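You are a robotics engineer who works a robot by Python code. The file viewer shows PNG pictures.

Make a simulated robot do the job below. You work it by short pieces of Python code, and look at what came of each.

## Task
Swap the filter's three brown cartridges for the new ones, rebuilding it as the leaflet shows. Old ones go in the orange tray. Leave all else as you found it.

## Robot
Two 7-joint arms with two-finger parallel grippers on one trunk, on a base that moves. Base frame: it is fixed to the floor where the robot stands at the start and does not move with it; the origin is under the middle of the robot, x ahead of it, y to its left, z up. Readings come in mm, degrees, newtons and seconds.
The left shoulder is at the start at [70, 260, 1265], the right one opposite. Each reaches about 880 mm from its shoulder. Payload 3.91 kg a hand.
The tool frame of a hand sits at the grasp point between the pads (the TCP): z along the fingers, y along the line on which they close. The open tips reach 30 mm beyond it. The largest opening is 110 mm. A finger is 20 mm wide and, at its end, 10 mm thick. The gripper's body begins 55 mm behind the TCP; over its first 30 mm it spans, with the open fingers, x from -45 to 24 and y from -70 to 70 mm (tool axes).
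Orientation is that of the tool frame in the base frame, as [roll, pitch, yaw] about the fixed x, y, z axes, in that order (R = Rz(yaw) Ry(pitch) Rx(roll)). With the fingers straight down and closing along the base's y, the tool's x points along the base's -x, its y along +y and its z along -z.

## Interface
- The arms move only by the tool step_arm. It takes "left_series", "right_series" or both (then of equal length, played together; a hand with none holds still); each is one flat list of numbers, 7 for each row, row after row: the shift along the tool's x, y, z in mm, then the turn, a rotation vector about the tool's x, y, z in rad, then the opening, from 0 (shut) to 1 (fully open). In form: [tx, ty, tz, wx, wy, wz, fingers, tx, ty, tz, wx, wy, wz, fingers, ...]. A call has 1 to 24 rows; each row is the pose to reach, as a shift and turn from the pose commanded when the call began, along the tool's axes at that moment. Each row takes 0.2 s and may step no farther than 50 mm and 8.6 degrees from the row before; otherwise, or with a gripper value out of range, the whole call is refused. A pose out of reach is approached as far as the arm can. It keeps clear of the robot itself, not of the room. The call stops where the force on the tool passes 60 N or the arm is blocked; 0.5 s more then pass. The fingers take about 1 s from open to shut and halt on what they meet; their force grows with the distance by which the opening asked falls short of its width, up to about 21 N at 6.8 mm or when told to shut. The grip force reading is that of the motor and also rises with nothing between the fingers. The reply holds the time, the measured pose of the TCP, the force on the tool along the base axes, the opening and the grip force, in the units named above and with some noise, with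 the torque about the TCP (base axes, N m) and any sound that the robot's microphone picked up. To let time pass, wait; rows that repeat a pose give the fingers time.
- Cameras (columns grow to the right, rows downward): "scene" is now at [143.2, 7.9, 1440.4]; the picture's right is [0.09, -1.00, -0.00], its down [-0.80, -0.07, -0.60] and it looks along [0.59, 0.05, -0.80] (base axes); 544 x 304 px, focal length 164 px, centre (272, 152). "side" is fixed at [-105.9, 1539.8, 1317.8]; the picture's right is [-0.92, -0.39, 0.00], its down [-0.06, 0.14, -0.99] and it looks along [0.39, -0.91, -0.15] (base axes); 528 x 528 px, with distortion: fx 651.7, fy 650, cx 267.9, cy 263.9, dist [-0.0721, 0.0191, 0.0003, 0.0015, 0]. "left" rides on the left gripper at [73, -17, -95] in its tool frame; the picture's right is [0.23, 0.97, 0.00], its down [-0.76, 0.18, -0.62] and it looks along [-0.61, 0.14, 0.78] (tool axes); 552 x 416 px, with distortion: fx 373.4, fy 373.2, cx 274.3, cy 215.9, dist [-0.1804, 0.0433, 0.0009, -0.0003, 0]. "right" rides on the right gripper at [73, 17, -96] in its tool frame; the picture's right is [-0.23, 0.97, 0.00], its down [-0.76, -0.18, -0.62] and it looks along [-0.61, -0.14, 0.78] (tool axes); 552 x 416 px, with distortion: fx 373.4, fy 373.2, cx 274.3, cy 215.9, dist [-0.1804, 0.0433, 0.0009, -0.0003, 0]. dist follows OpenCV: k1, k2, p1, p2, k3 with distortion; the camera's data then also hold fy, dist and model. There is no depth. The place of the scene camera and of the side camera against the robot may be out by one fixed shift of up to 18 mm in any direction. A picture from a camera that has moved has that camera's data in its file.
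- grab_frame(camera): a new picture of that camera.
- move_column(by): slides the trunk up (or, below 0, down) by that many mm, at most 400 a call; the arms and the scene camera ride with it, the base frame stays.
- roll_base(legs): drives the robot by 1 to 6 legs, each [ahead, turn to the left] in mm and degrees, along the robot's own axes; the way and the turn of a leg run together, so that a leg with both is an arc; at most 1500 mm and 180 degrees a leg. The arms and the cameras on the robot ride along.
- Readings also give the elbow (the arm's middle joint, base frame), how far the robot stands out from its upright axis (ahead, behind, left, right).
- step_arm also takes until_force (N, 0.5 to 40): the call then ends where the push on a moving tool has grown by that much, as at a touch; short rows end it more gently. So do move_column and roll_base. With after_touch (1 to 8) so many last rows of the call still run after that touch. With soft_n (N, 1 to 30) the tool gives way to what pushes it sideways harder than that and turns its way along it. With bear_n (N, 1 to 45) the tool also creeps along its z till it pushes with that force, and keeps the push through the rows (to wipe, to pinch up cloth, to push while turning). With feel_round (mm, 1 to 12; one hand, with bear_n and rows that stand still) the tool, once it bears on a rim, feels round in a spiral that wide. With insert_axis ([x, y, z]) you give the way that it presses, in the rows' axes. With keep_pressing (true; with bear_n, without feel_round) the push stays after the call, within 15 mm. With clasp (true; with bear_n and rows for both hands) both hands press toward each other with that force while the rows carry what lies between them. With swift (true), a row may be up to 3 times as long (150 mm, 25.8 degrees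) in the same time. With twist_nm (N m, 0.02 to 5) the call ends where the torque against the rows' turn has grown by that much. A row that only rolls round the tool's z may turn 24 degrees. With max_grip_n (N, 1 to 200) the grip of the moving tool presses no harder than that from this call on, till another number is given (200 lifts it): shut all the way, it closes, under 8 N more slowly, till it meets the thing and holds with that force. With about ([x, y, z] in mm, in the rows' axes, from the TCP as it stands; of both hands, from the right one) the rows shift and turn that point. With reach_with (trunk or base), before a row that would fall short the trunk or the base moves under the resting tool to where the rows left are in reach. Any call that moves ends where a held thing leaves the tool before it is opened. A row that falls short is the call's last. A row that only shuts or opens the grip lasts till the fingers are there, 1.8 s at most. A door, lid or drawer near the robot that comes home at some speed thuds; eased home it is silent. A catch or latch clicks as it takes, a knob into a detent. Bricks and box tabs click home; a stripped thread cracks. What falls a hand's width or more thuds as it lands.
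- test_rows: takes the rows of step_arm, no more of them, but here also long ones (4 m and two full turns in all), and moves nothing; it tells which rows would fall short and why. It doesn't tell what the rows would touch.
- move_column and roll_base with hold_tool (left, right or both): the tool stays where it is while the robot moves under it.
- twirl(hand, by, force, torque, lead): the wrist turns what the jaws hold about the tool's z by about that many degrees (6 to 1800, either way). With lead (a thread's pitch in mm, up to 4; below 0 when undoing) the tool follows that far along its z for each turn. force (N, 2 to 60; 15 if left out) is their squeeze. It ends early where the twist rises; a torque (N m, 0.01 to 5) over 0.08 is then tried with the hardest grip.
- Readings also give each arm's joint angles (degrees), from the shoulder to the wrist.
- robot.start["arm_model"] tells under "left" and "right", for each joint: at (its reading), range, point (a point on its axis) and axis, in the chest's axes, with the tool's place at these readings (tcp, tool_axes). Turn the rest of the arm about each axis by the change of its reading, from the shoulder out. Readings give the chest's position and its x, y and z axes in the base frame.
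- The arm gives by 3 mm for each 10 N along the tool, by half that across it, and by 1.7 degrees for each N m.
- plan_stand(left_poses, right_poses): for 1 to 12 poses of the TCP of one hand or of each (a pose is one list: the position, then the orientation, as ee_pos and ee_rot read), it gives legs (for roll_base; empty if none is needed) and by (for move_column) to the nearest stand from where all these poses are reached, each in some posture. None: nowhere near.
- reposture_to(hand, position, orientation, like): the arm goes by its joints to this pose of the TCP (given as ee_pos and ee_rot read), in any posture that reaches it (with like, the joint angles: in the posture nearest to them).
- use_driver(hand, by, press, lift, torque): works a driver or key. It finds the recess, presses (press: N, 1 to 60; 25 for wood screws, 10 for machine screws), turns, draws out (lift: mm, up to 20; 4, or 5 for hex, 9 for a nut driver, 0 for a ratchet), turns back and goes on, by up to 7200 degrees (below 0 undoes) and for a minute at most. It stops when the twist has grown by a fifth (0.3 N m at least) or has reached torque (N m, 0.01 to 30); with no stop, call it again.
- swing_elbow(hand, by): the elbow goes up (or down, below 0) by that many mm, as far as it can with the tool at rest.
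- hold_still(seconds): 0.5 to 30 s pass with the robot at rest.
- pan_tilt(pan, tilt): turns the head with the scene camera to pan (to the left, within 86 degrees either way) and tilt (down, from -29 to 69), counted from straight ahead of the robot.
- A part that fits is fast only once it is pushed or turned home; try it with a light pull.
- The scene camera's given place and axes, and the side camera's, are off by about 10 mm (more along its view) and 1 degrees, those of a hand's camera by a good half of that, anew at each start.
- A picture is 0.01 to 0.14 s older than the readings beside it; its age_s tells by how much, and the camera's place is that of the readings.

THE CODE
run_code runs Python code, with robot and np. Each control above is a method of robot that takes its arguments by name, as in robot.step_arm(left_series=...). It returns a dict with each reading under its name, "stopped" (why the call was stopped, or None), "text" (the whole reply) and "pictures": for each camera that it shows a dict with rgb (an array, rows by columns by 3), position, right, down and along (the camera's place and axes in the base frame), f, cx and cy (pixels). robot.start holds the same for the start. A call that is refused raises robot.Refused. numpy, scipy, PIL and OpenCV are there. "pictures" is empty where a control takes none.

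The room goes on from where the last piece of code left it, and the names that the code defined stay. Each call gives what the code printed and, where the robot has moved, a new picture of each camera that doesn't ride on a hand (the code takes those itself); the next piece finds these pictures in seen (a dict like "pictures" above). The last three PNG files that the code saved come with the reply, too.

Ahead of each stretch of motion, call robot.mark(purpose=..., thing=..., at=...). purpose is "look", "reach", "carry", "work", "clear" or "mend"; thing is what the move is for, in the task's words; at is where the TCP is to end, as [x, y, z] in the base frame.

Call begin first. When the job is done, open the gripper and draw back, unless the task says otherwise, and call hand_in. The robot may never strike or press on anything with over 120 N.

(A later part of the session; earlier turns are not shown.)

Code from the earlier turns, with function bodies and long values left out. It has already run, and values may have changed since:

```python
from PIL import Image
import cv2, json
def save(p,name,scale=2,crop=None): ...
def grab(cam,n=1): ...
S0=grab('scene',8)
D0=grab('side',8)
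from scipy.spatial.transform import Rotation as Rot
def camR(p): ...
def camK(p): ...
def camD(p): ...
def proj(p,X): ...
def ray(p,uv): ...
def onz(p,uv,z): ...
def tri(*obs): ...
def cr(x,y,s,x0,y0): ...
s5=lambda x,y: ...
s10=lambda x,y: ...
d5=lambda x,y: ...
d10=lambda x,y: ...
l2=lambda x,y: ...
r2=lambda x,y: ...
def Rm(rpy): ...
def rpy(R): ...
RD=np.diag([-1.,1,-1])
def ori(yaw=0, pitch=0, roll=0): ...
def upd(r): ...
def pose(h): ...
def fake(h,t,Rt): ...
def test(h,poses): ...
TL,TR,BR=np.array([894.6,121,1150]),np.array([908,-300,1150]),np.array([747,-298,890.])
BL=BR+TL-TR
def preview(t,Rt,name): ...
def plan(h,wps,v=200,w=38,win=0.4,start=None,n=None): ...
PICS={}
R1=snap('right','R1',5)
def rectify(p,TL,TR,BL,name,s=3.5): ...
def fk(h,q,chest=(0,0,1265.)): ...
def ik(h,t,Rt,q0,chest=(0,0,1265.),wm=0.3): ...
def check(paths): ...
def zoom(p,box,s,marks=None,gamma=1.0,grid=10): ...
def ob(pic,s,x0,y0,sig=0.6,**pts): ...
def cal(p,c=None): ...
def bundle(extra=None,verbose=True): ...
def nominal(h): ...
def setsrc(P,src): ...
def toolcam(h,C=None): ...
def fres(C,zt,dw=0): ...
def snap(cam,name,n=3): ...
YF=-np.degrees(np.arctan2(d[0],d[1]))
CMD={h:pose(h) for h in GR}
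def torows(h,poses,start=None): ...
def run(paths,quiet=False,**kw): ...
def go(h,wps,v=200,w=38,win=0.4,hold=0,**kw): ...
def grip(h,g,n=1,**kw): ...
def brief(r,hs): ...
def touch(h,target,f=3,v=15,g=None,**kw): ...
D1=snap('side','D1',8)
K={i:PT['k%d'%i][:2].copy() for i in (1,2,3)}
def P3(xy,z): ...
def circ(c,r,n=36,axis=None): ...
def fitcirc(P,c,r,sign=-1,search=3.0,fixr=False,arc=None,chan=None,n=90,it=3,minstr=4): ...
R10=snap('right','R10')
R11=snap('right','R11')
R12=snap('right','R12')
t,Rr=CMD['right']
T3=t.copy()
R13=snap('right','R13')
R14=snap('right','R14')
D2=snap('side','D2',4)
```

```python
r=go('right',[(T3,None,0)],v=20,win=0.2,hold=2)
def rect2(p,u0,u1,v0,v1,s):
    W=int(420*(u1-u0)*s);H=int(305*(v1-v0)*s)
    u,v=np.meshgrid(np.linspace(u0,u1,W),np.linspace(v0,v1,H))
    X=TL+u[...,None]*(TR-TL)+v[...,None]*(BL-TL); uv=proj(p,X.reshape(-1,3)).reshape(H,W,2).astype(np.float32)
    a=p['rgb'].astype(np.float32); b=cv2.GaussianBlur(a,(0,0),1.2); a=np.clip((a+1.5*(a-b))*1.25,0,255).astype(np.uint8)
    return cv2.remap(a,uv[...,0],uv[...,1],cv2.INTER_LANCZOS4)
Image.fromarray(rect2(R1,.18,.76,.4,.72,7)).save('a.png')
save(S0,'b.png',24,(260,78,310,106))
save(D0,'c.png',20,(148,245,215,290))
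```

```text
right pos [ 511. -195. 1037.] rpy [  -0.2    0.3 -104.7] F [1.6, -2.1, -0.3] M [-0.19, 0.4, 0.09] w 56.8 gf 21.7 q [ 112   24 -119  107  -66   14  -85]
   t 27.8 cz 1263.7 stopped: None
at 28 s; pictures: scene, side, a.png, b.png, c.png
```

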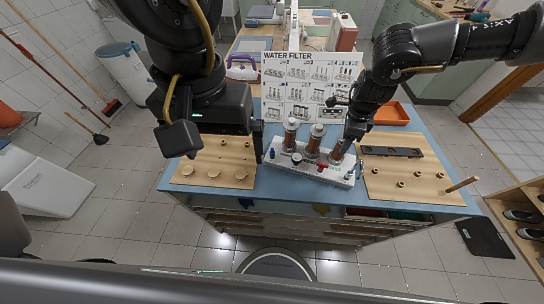

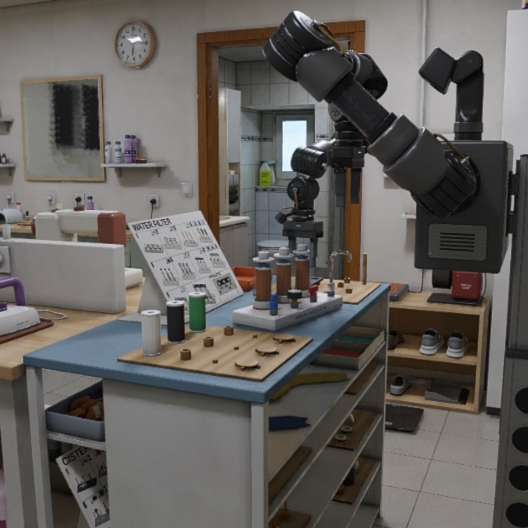

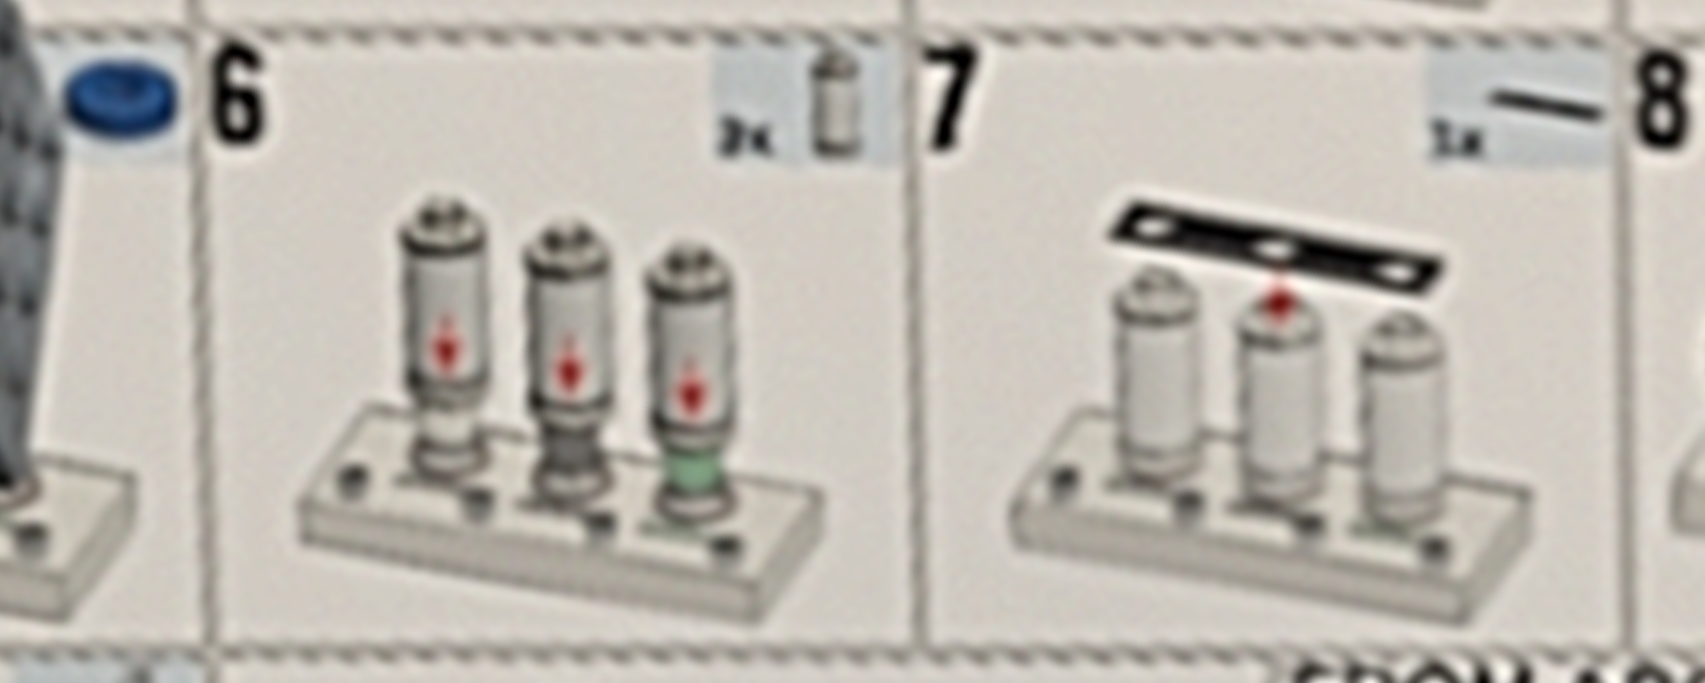

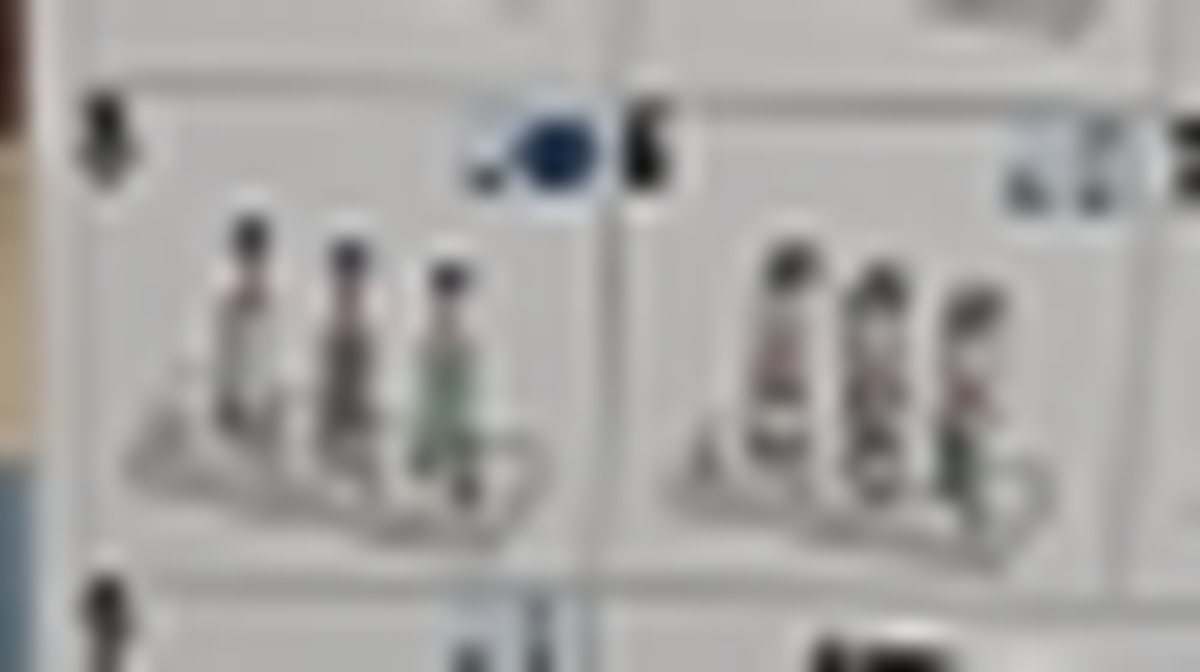

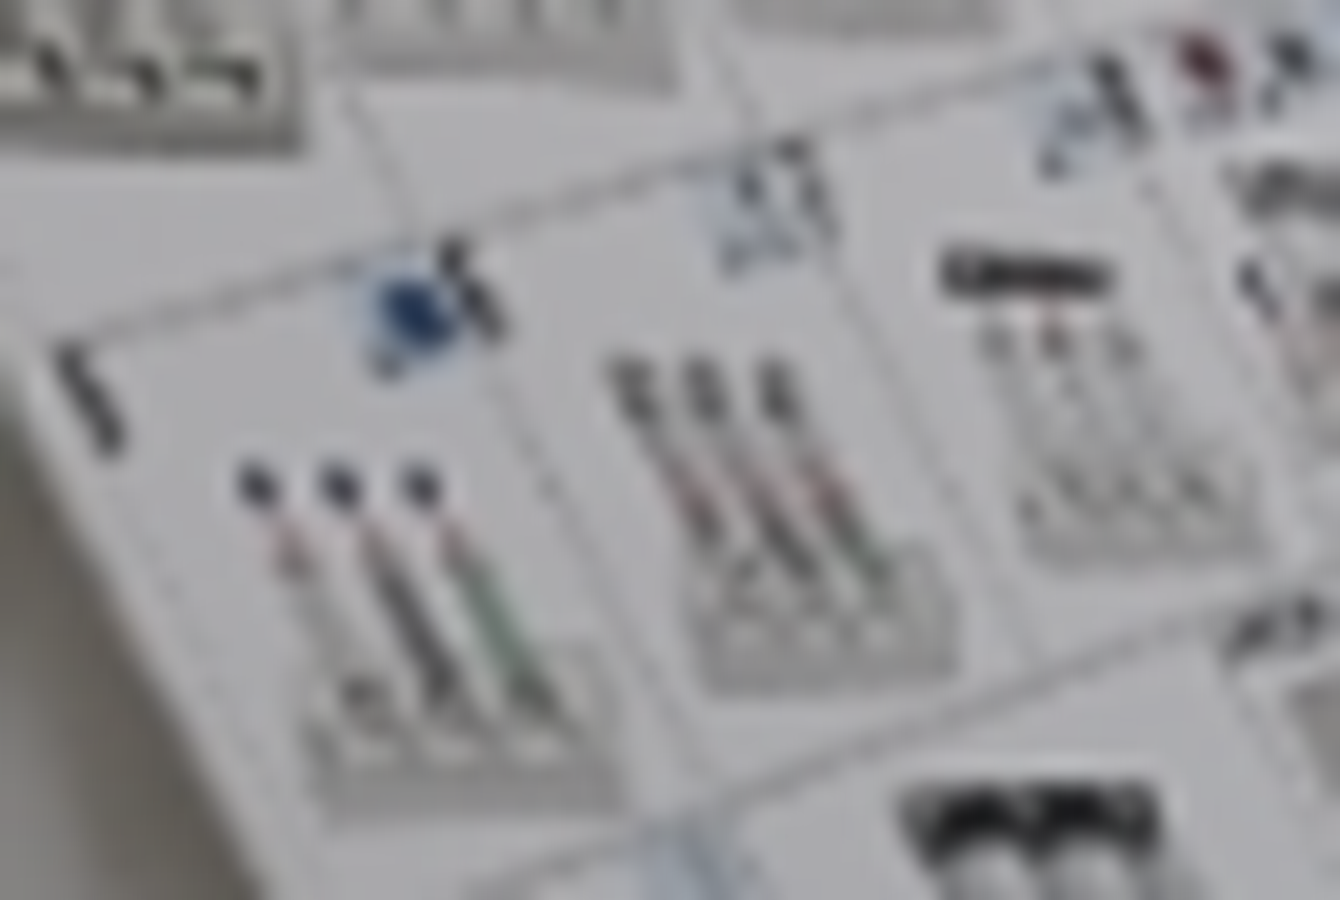

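```python
R15=snap('right','R15')
for n in ('R10','R11','R12','R13','R14','R15'): print(n,PICS[n]['given'][0],PICS[n]['position'])
robot.mark(purpose='work',thing='clear housing at RESIN: turn it loose',at=T3.tolist())
t,Rr=CMD['right']
def rz(a): return Rot.from_euler('z',a,degrees=True).as_matrix()
r=run({'right':[(t,rz(2.0*(i+1))@Rr,0) for i in range(10)]},twist_nm=0.45)
R16=snap('right','R16')
Image.fromarray(np.hstack([np.array(zoom(p,(100,0,450,350),2.2,gamma=0.8,grid=0)) for p in (R15,R16)])).save('a.png')
```

```text
R10 [ 544.6 -129.4 1132.4] [ 544.6 -129.8 1131. ]
R11 [ 544.1 -129.3 1132.1] [ 544.1 -129.6 1130.8]
R12 [ 544.1 -129.3 1132.1] [ 544.1 -129.6 1130.8]
R13 [ 544.2 -129.4 1132.3] [ 544.2 -129.7 1131. ]
R14 [ 547.  -128.  1134.2] [ 547.2 -128.2 1134.4]
R15 [ 546.5 -129.5 1131.1] [ 545.9 -130.2 1133.3]
right pos [ 511.3 -195.1 1037.1] rpy [ -0.1   0.1 -84.8] F [4.0, 0.4, 1.7] M [0.11, 0.47, 0.03] w 56.8 gf 21.2 q [ 113   24 -120  107  -65   14 -104]
   t 30.6 cz 1265.4 stopped: None
at 31 s; pictures: scene, side, a.png
```

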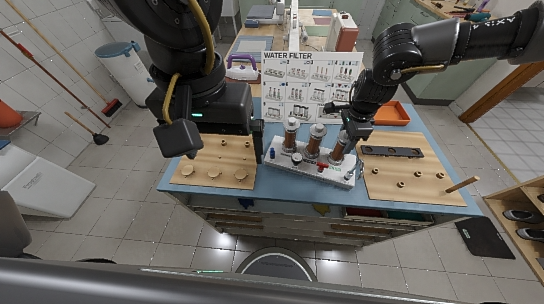

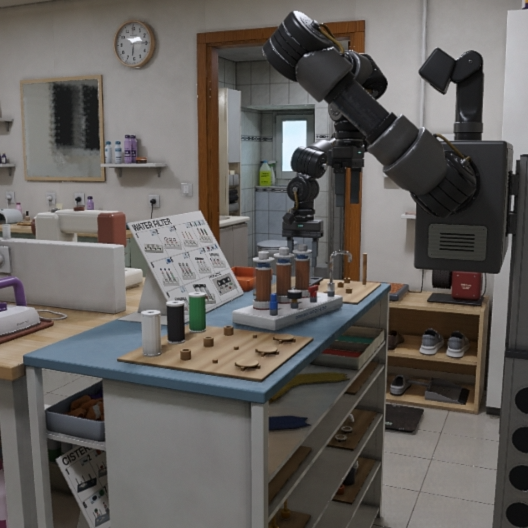

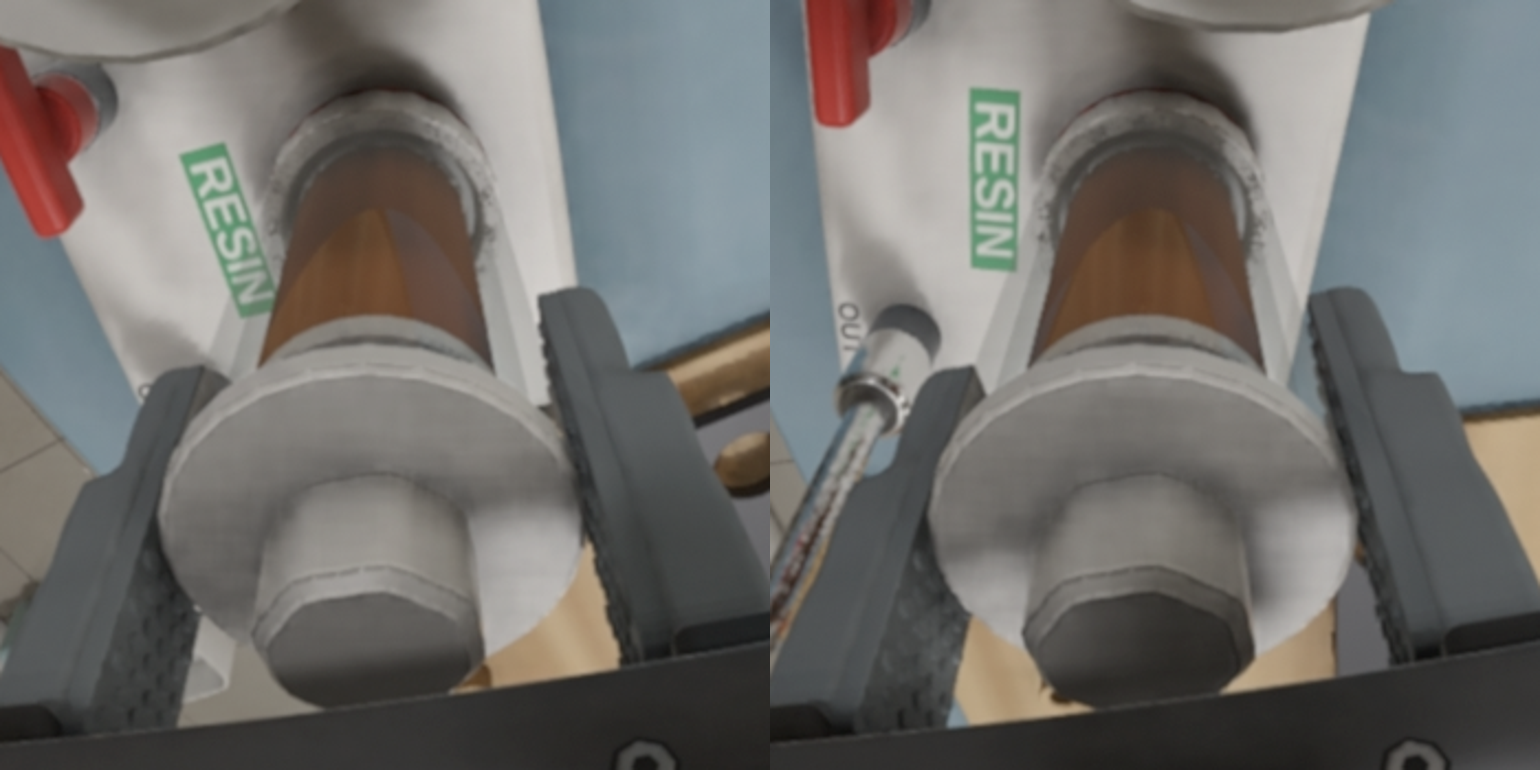

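```python
t,Rr=CMD['right']; print(t)
r=run({'right':[(T3+[0.5,0,min(5,1.5*(i+1))],rz(5.0*(i+1))@Rr,0) for i in range(5)]+[(T3+[0.5,0,5],rz(25)@Rr,0)]*2},twist_nm=0.45)
R17=snap('right','R17')
Image.fromarray(np.hstack([np.array(zoom(p,(100,0,450,350),2.2,gamma=0.8,grid=0)) for p in (R16,R17)])).save('a.png')
```

```text
[ 509.5 -195.1 1034.8]
right pos [ 511.5 -193.8 1036. ] rpy [ -0.1   0.2 -59.6] F [1.6, 1.4, -9.2] M [0.04, -0.05, -0.01] w 56.9 gf 21.3 q [ 115   23 -123  108  -62   15 -129]
   t 32.0 cz 1263.0 stopped: None
at 32 s; pictures: scene, side, a.png
```

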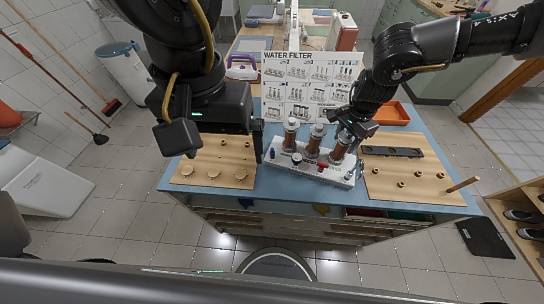

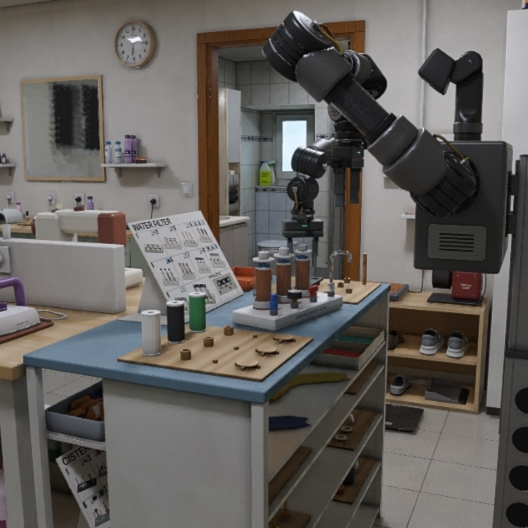

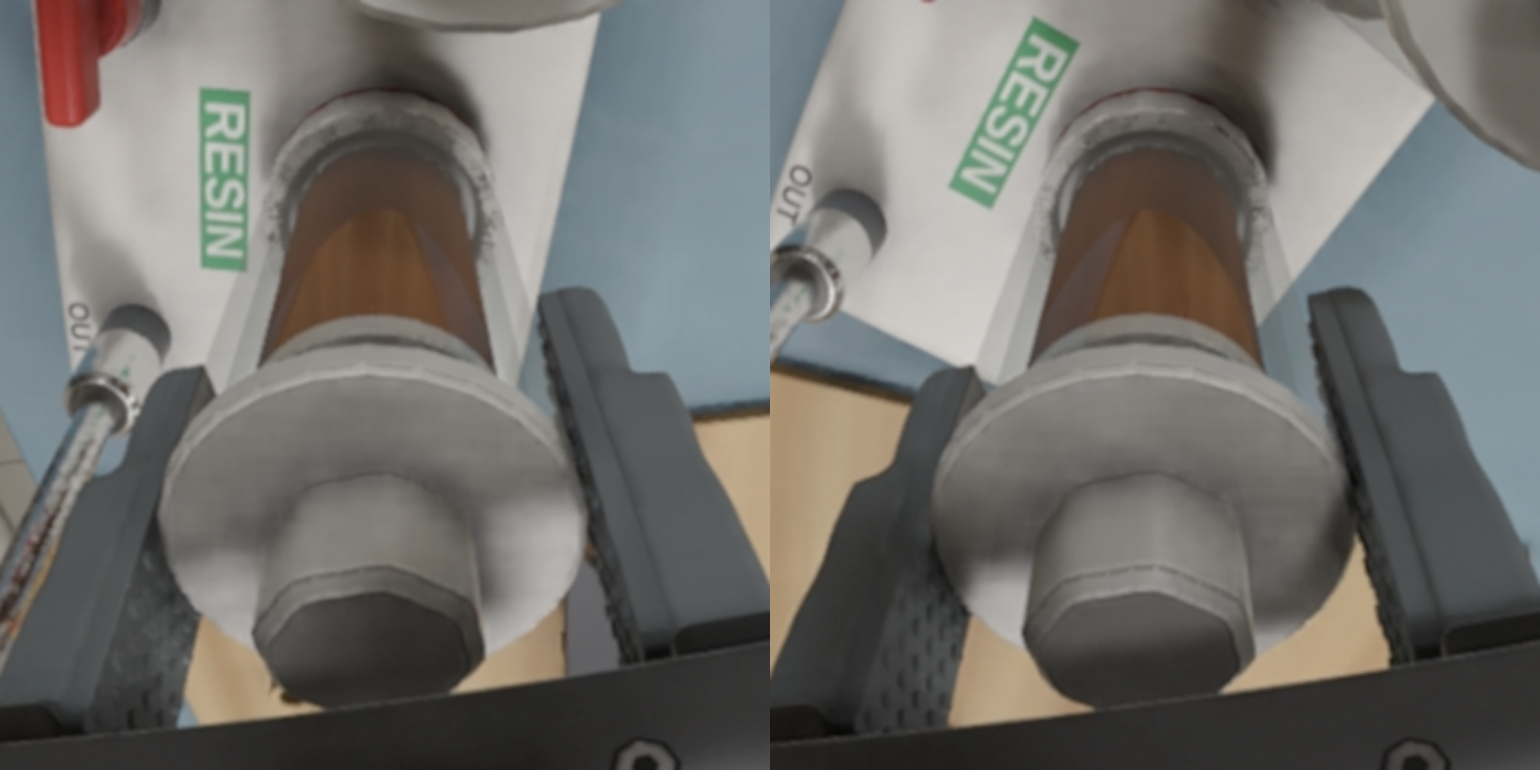

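```python
t,Rr=CMD['right']
p=[(t,rz(5.0*(i+1))@Rr,0) for i in range(8)]; p+=[p[-1]]*2
print(check({'right':p}))
r=run({'right':p},twist_nm=0.45)
R18=snap('right','R18')
Image.fromarray(np.hstack([np.array(zoom(p,(100,0,450,350),2.2,gamma=0.8,grid=0)) for p in (R17,R18)])).save('a.png')
```

```text
every row is in reach
right pos [ 511.8 -193.3 1036.5] rpy [  0.1   0.1 -19.7] F [-0.6, 1.5, -11.7] M [-0.08, -0.19, -0.01] w 56.8 gf 21.6 q [ 116   22 -126  108  -59   16 -168]
   t 34.1 cz 1263.0 stopped: None
at 34 s; pictures: scene, side, a.png
```

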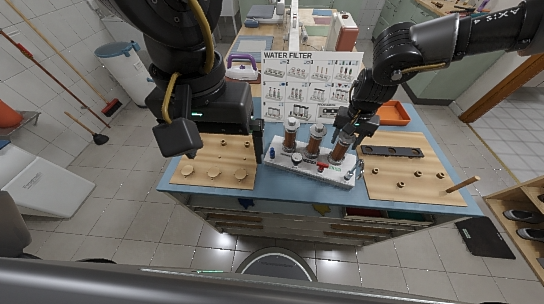

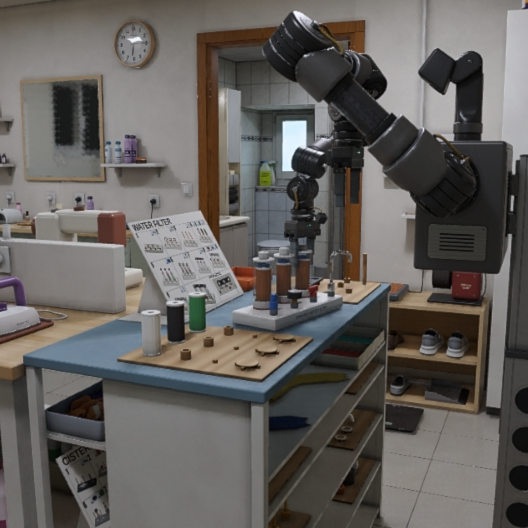

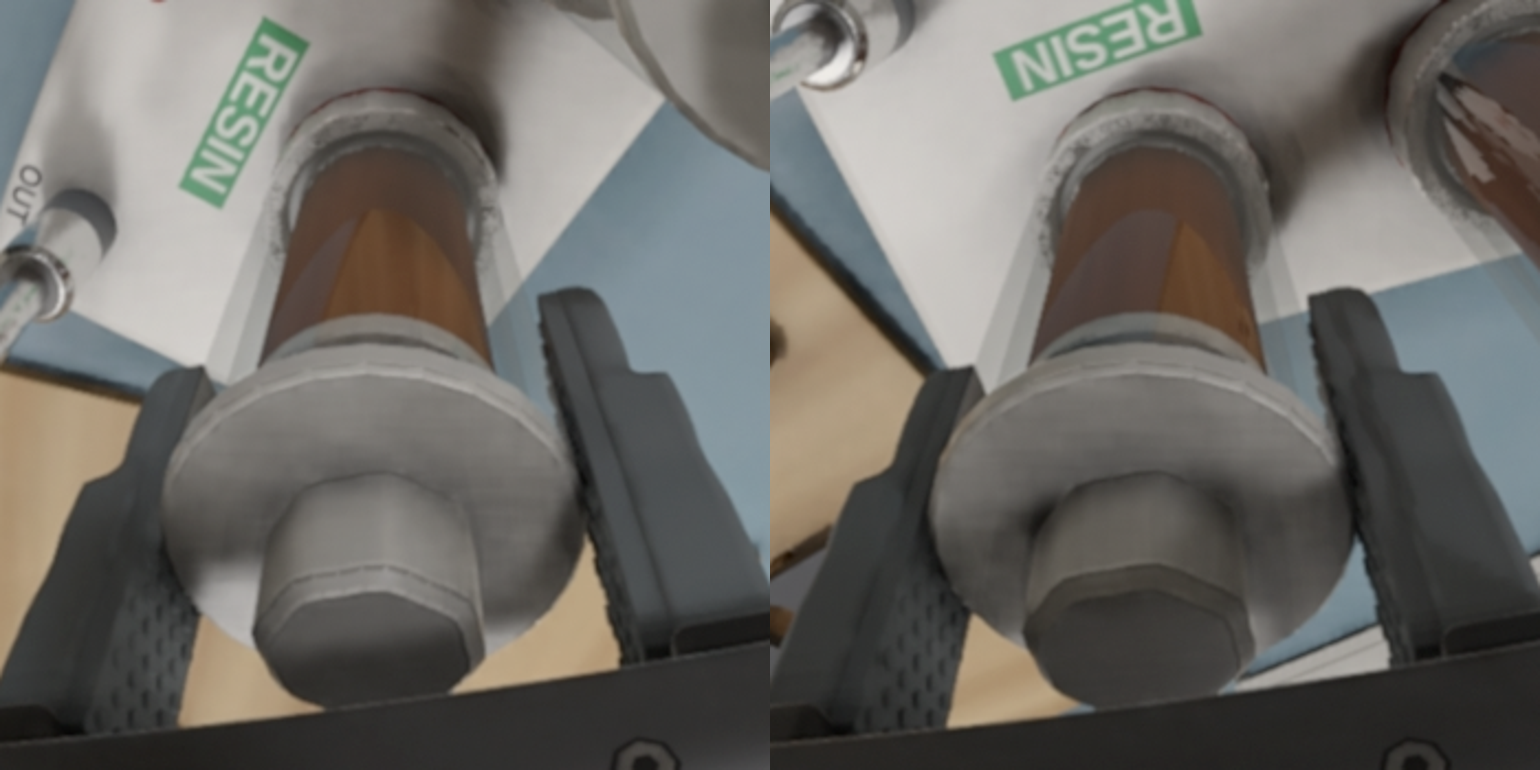

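```python
import matplotlib; matplotlib.use('Agg'); import matplotlib.pyplot as plt
fig,ax=plt.subplots(2,1,figsize=(16,11))
for n in ('R11','R13','R15','R16','R17','R18'):
    im=PICS[n]['rgb'].astype(float); pr=im[:,264:272].mean(1)
    ax[0].plot(np.arange(135,180),pr[135:180].mean(1),label=n); ax[1].plot(np.arange(30,75),im[30:75,268:278].mean((1,2)),label=n)
ax[0].legend(); ax[0].grid(); ax[1].grid(); plt.tight_layout(); plt.savefig('a.png',dpi=90)
Image.fromarray(np.vstack([np.hstack([np.array(zoom(PICS[n],(215,25,335,110),6.5,gamma=0.9,grid=0)) for n in nn]) for nn in (('R11','R16'),('R17','R18'))])).save('b.png')
```

```text
Traceback (most recent call last):
  File "code27", line 2, in <module>
    import matplotlib; matplotlib.use('Agg'); import matplotlib.pyplot as plt
    ^^^^^^^^^^^^^^^^^
ModuleNotFoundError: No module named 'matplotlib'
at 34 s; pictures: none, as the robot has not moved
```

```python
def edges(P,c0,c1,r0,r1,thr=3):
    pr=P['rgb'][:,c0:c1].astype(float).mean((1,2)); d=np.gradient(pr); out=[]
    for i in range(r0,r1):
        if abs(d[i])>thr and abs(d[i])>=abs(d[i-1]) and abs(d[i])>abs(d[i+1]):
            a,b,c=abs(d[i-1:i+2]); out.append((round(i+.5*(a-c)/(a-2*b+c),2),int(d[i])))
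    return out
for n in ('R11','R13','R15','R16','R17','R18'): print(n,edges(PICS[n],264,272,135,175),edges(PICS[n],268,278,30,75),edges(PICS[n],262,270,250,280))
Image.fromarray(np.vstack([np.hstack([np.array(zoom(PICS[n],(215,25,335,110),6.5,gamma=0.9,grid=0)) for n in nn]) for nn in (('R11','R16'),('R17','R18'))])).save('b.png')
```

```text
R11 [(np.float64(143.65), 20), (np.float64(152.59), -14), (np.float64(156.77), 24), (np.float64(167.29), 5), (np.float64(170.88), -14)] [(np.float64(41.38), 10), (np.float64(46.7), 4), (np.float64(50.44), -3), (np.float64(58.4), -6)] [(np.float64(257.92), -9), (np.float64(260.8), 8), (np.float64(270.26), -27)]
R13 [(np.float64(142.98), 19), (np.float64(151.97), -15), (np.float64(156.3), 22), (np.float64(166.82), 4), (np.float64(170.48), -11)] [(np.float64(41.28), 9), (np.float64(58.08), -4)] [(np.float64(257.23), -9), (np.float64(260.06), 9), (np.float64(269.52), -26)]
R15 [(np.float64(142.91), 20), (np.float64(151.83), -13), (np.float64(155.96), 23), (np.float64(164.07), -3), (np.float64(166.56), 4), (np.float64(169.99), -14)] [(np.float64(41.1), 11), (np.float64(49.4), -4), (np.float64(58.08), -5)] [(np.float64(256.78), -7), (np.float64(259.44), 6), (np.float64(269.08), -26)]
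R16 [(np.float64(142.88), 20), (np.float64(151.72), -17), (np.float64(155.95), 23), (np.float64(166.19), 6), (np.float64(169.92), -19)] [(np.float64(38.83), -5), (np.float64(41.38), 8), (np.float64(46.95), 3), (np.float64(58.21), -4)] [(np.float64(256.91), -14), (np.float64(259.74), 3), (np.float64(269.04), -18)]
R17 [(np.float64(142.32), 17), (np.float64(151.0), -14), (np.float64(155.77), 22), (np.float64(166.26), 5), (np.float64(169.79), -15)] [(np.float64(38.83), -11), (np.float64(41.34), 13), (np.float64(47.73), 4), (np.float64(50.71), -8), (np.float64(58.51), -12), (np.float64(62.38), 3), (np.float64(66.47), -4)] [(np.float64(253.9), 4), (np.float64(256.48), -8), (np.float64(259.14), 8), (np.float64(268.72), -22)]
R18 [(np.float64(141.71), 14), (np.float64(150.07), -9), (np.float64(155.31), 18), (np.float64(165.64), 4), (np.float64(169.53), -13)] [(np.float64(32.32), -6), (np.float64(38.75), -13), (np.float64(41.3), 17), (np.float64(51.28), -9), (np.float64(58.1), -14), (np.float64(62.75), 4), (np.float64(66.24), -7)] [(np.float64(256.3), -14), (np.float64(267.99), -5)]
at 34 s; pictures: b.png
```

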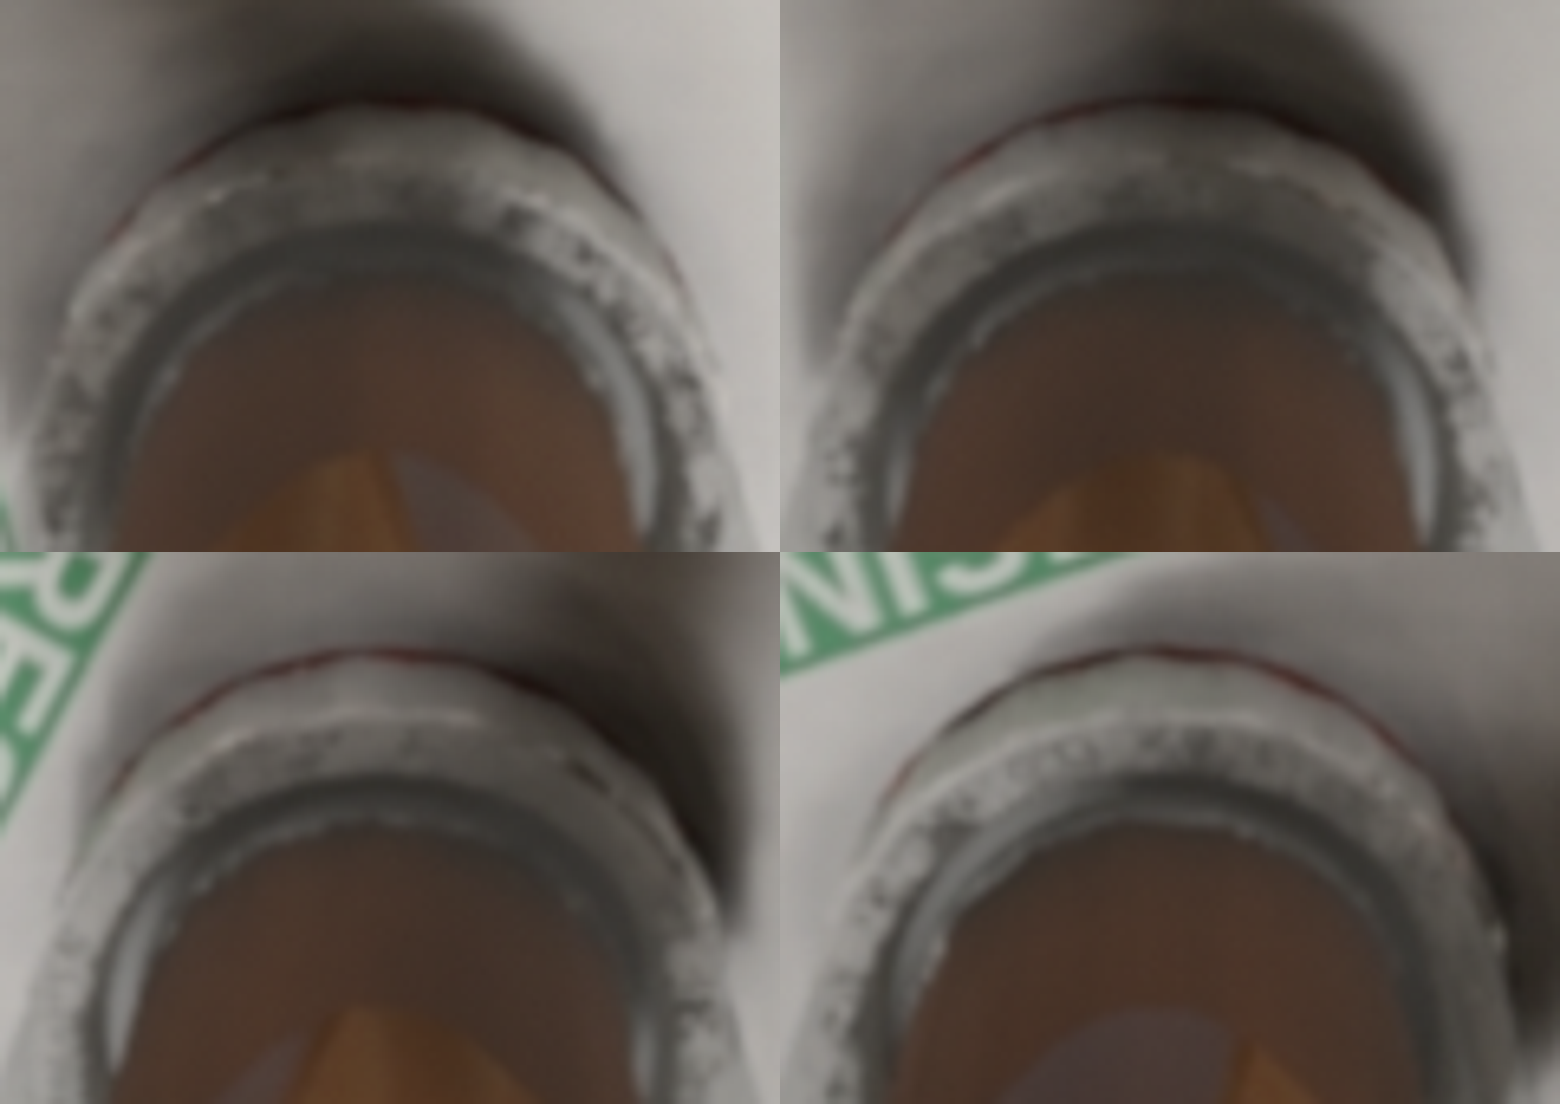

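```python
t,Rr=CMD['right']
for n in (5,4,3,2):
    p=[(t,rz(4.0*(i+1))@Rr,0) for i in range(n)]; p+=[p[-1]]*2
    c=check({'right':p}); print(n*4,c)
    if c.startswith('every'): break
if c.startswith('every'):
    r=run({'right':p},twist_nm=0.45)
    R19=snap('right','R19'); print(edges(R19,264,272,135,175))
    Image.fromarray(np.hstack([np.array(zoom(p,(100,0,450,350),2.2,gamma=0.8,grid=0)) for p in (R18,R19)])).save('a.png')
```

```text
20 right hand would fall short: row 4, 5, 6, 7 (row 4: joint 3, 7 at its end (1 is at the shoulder); short by 2.0 mm and 5.0 degrees; another posture of the arm reaches the last pose; with reach_with the robot looks for a place from which the rows are in reach)
16 right hand would fall short: row 4, 5, 6 (row 4: joint 3, 7 at its end (1 is at the shoulder); short by 2.0 mm and 5.0 degrees; another posture of the arm reaches the last pose; with reach_with the robot looks for a place from which the rows are in reach)
12 every row is in reach
right pos [ 512.5 -194.  1037. ] rpy [ 0.2  0.1 -8.8] F [5.1, -1.7, -10.3] M [0.15, 0.2, 0.0] w 56.9 gf 21.1 q [ 127   13 -147  110  -36   20 -173]
   t 35.2 cz 1263.4 stopped: None 
[(np.float64(141.65), 12), (np.float64(150.05), -12), (np.float64(154.98), 18), (np.float64(162.09), 4), (np.float64(165.31), 4), (np.float64(169.08), -9)]
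at 35 s; pictures: scene, side, a.png
```

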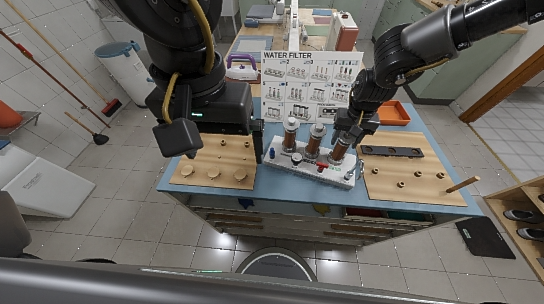

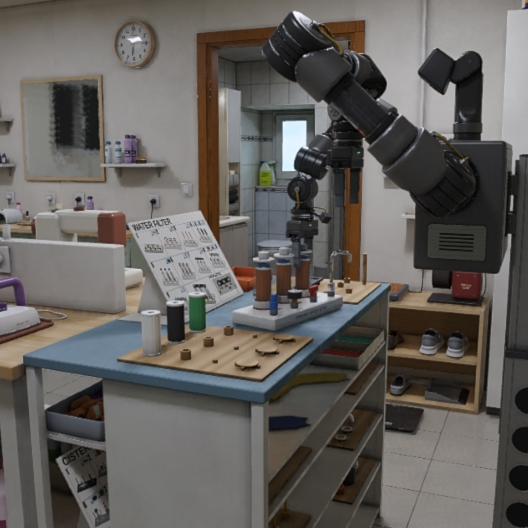

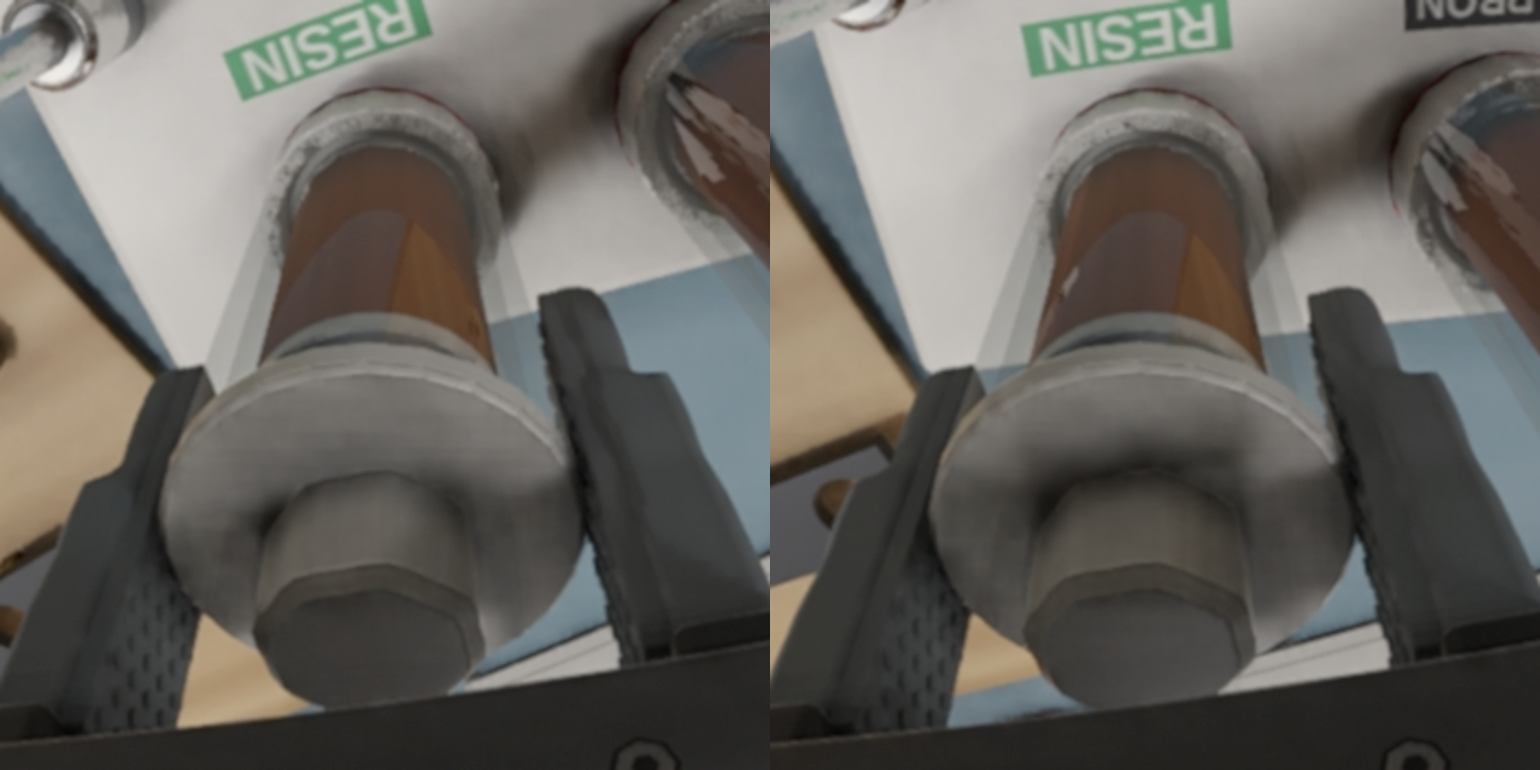

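```python
print('R14',edges(R14,264,272,135,175),edges(R14,268,278,30,75)); print('R10',edges(R10,264,272,135,175))
robot.mark(purpose='work',thing='clear housing at RESIN: grip anew',at=T3.tolist())
t,Rr=CMD['right']; t=t-[0,0,5]
p=[(t,Rr,0),(t,Rr,0.6),(t,Rr,0.6)]; y0=Rot.from_matrix(Rr@RD.T).as_euler('xyz',degrees=True)[2]
for s in (.05,.17,.33,.5,.67,.83,.95,1,1): p.append((t,ori(y0+(YF-90-y0)*s),0.6))
print(check({'right':p})); r=run({'right':p})
R20=snap('right','R20',5); print(edges(R20,264,272,135,175),edges(R20,268,278,30,75))
Image.fromarray(np.hstack([np.array(zoom(p,(100,0,450,350),2.2,gamma=0.8,grid=0)) for p in (R11,R20)])).save('a.png')
```

```text
R14 [(np.float64(142.93), 20), (np.float64(151.87), -14), (np.float64(156.05), 21), (np.float64(166.67), 4), (np.float64(170.07), -13)] [(np.float64(41.09), 10), (np.float64(58.05), -5)]
R10 [(np.float64(143.65), 18), (np.float64(152.56), -14), (np.float64(156.84), 23), (np.float64(167.24), 6), (np.float64(170.89), -12)]
every row is in reach
right pos [ 509.4 -192.3 1034.3] rpy [   0.4   -0.1 -105.7] F [-0.2, 0.2, -0.2] M [0.01, 0.01, 0.04] w 65.6 gf 0.0 q [ 113   24 -119  108  -65   14  -83]
   t 38.2 cz 1263.7 stopped: None 
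[(np.float64(148.62), 19), (np.float64(157.73), -18), (np.float64(164.25), 26), (np.float64(172.48), -5)] [(np.float64(42.21), -4), (np.float64(44.29), 11), (np.float64(61.8), -5)]
at 38 s; pictures: scene, side, a.png
```

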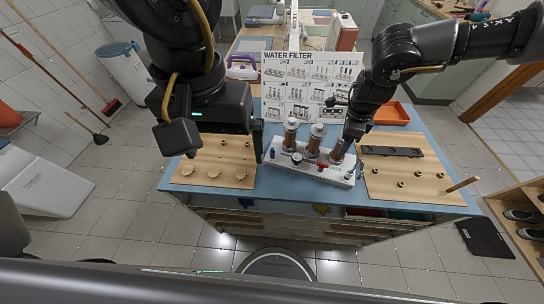

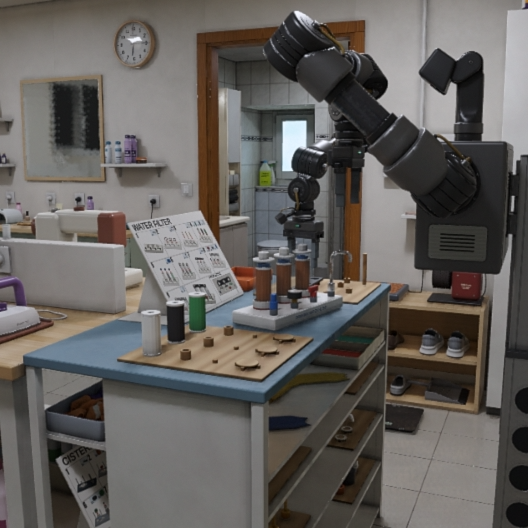

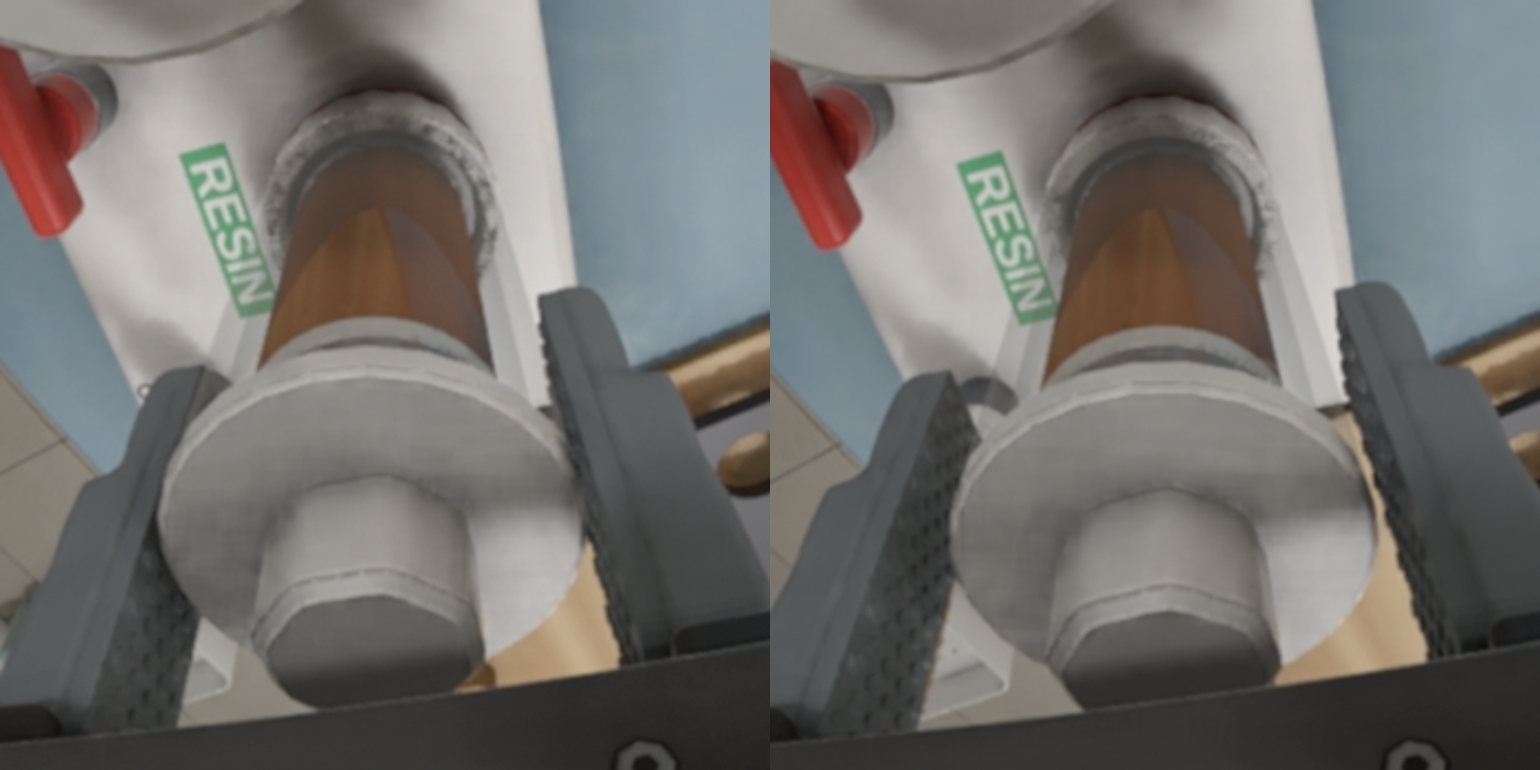

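```python
D3=snap('side','D3',12)
np.set_printoptions(precision=0)
for n in ('D1','D2','D3'):
    im=PICS[n]['rgb'].astype(float); print(n,im[241:264,299:306].mean((1,2))); print('   ',[(float(a),b) for a,b in edges(PICS[n],299,306,241,264,5)],[(float(a),b) for a,b in edges(PICS[n],303,308,285,300,5)])
np.set_printoptions(precision=1)
Image.fromarray(np.hstack([np.array(zoom(PICS[n],(288,238,318,302),17,gamma=0.8)) for n in ('D1','D2','D3')])).save('b.png')
```

```text
D1 [ 29.  15.  82. 207. 175. 133. 127. 130. 119. 122. 174. 155. 114.  58.  46.  50.  48.  60. 116. 102.  64.  56.  56.]
    [(243.08, 96), (250.18, 27), (253.06, -48), (258.2, 33), (260.14, -25)] [(289.54, 35), (292.16, -7), (297.84, 47)]
D2 [104. 101.  87.  99. 110. 106. 101.  97.  84.  96. 137. 133.  85.  51.  52.  47.  48.  83. 105.  80.  52.  50.  51.]
    [(241.96, -8), (244.06, 11), (247.84, -8), (250.27, 26), (252.88, -40), (257.78, 28), (260.18, -26)] [(288.94, 37), (295.21, -16), (297.1, 47)]
D3 [102. 101. 111. 135. 123.  99.  97.  99.  92.  95. 130. 130.  98.  92.  62.  48.  46.  54.  98.  96.  61.  51.  52.]
    [(243.04, 17), (245.2, -18), (250.43, 19), (253.16, -19), (254.74, -21), (258.32, 26), (260.68, -22)] [(289.23, 35), (295.16, -13), (297.64, 43)]
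at 38 s; pictures: b.png
```

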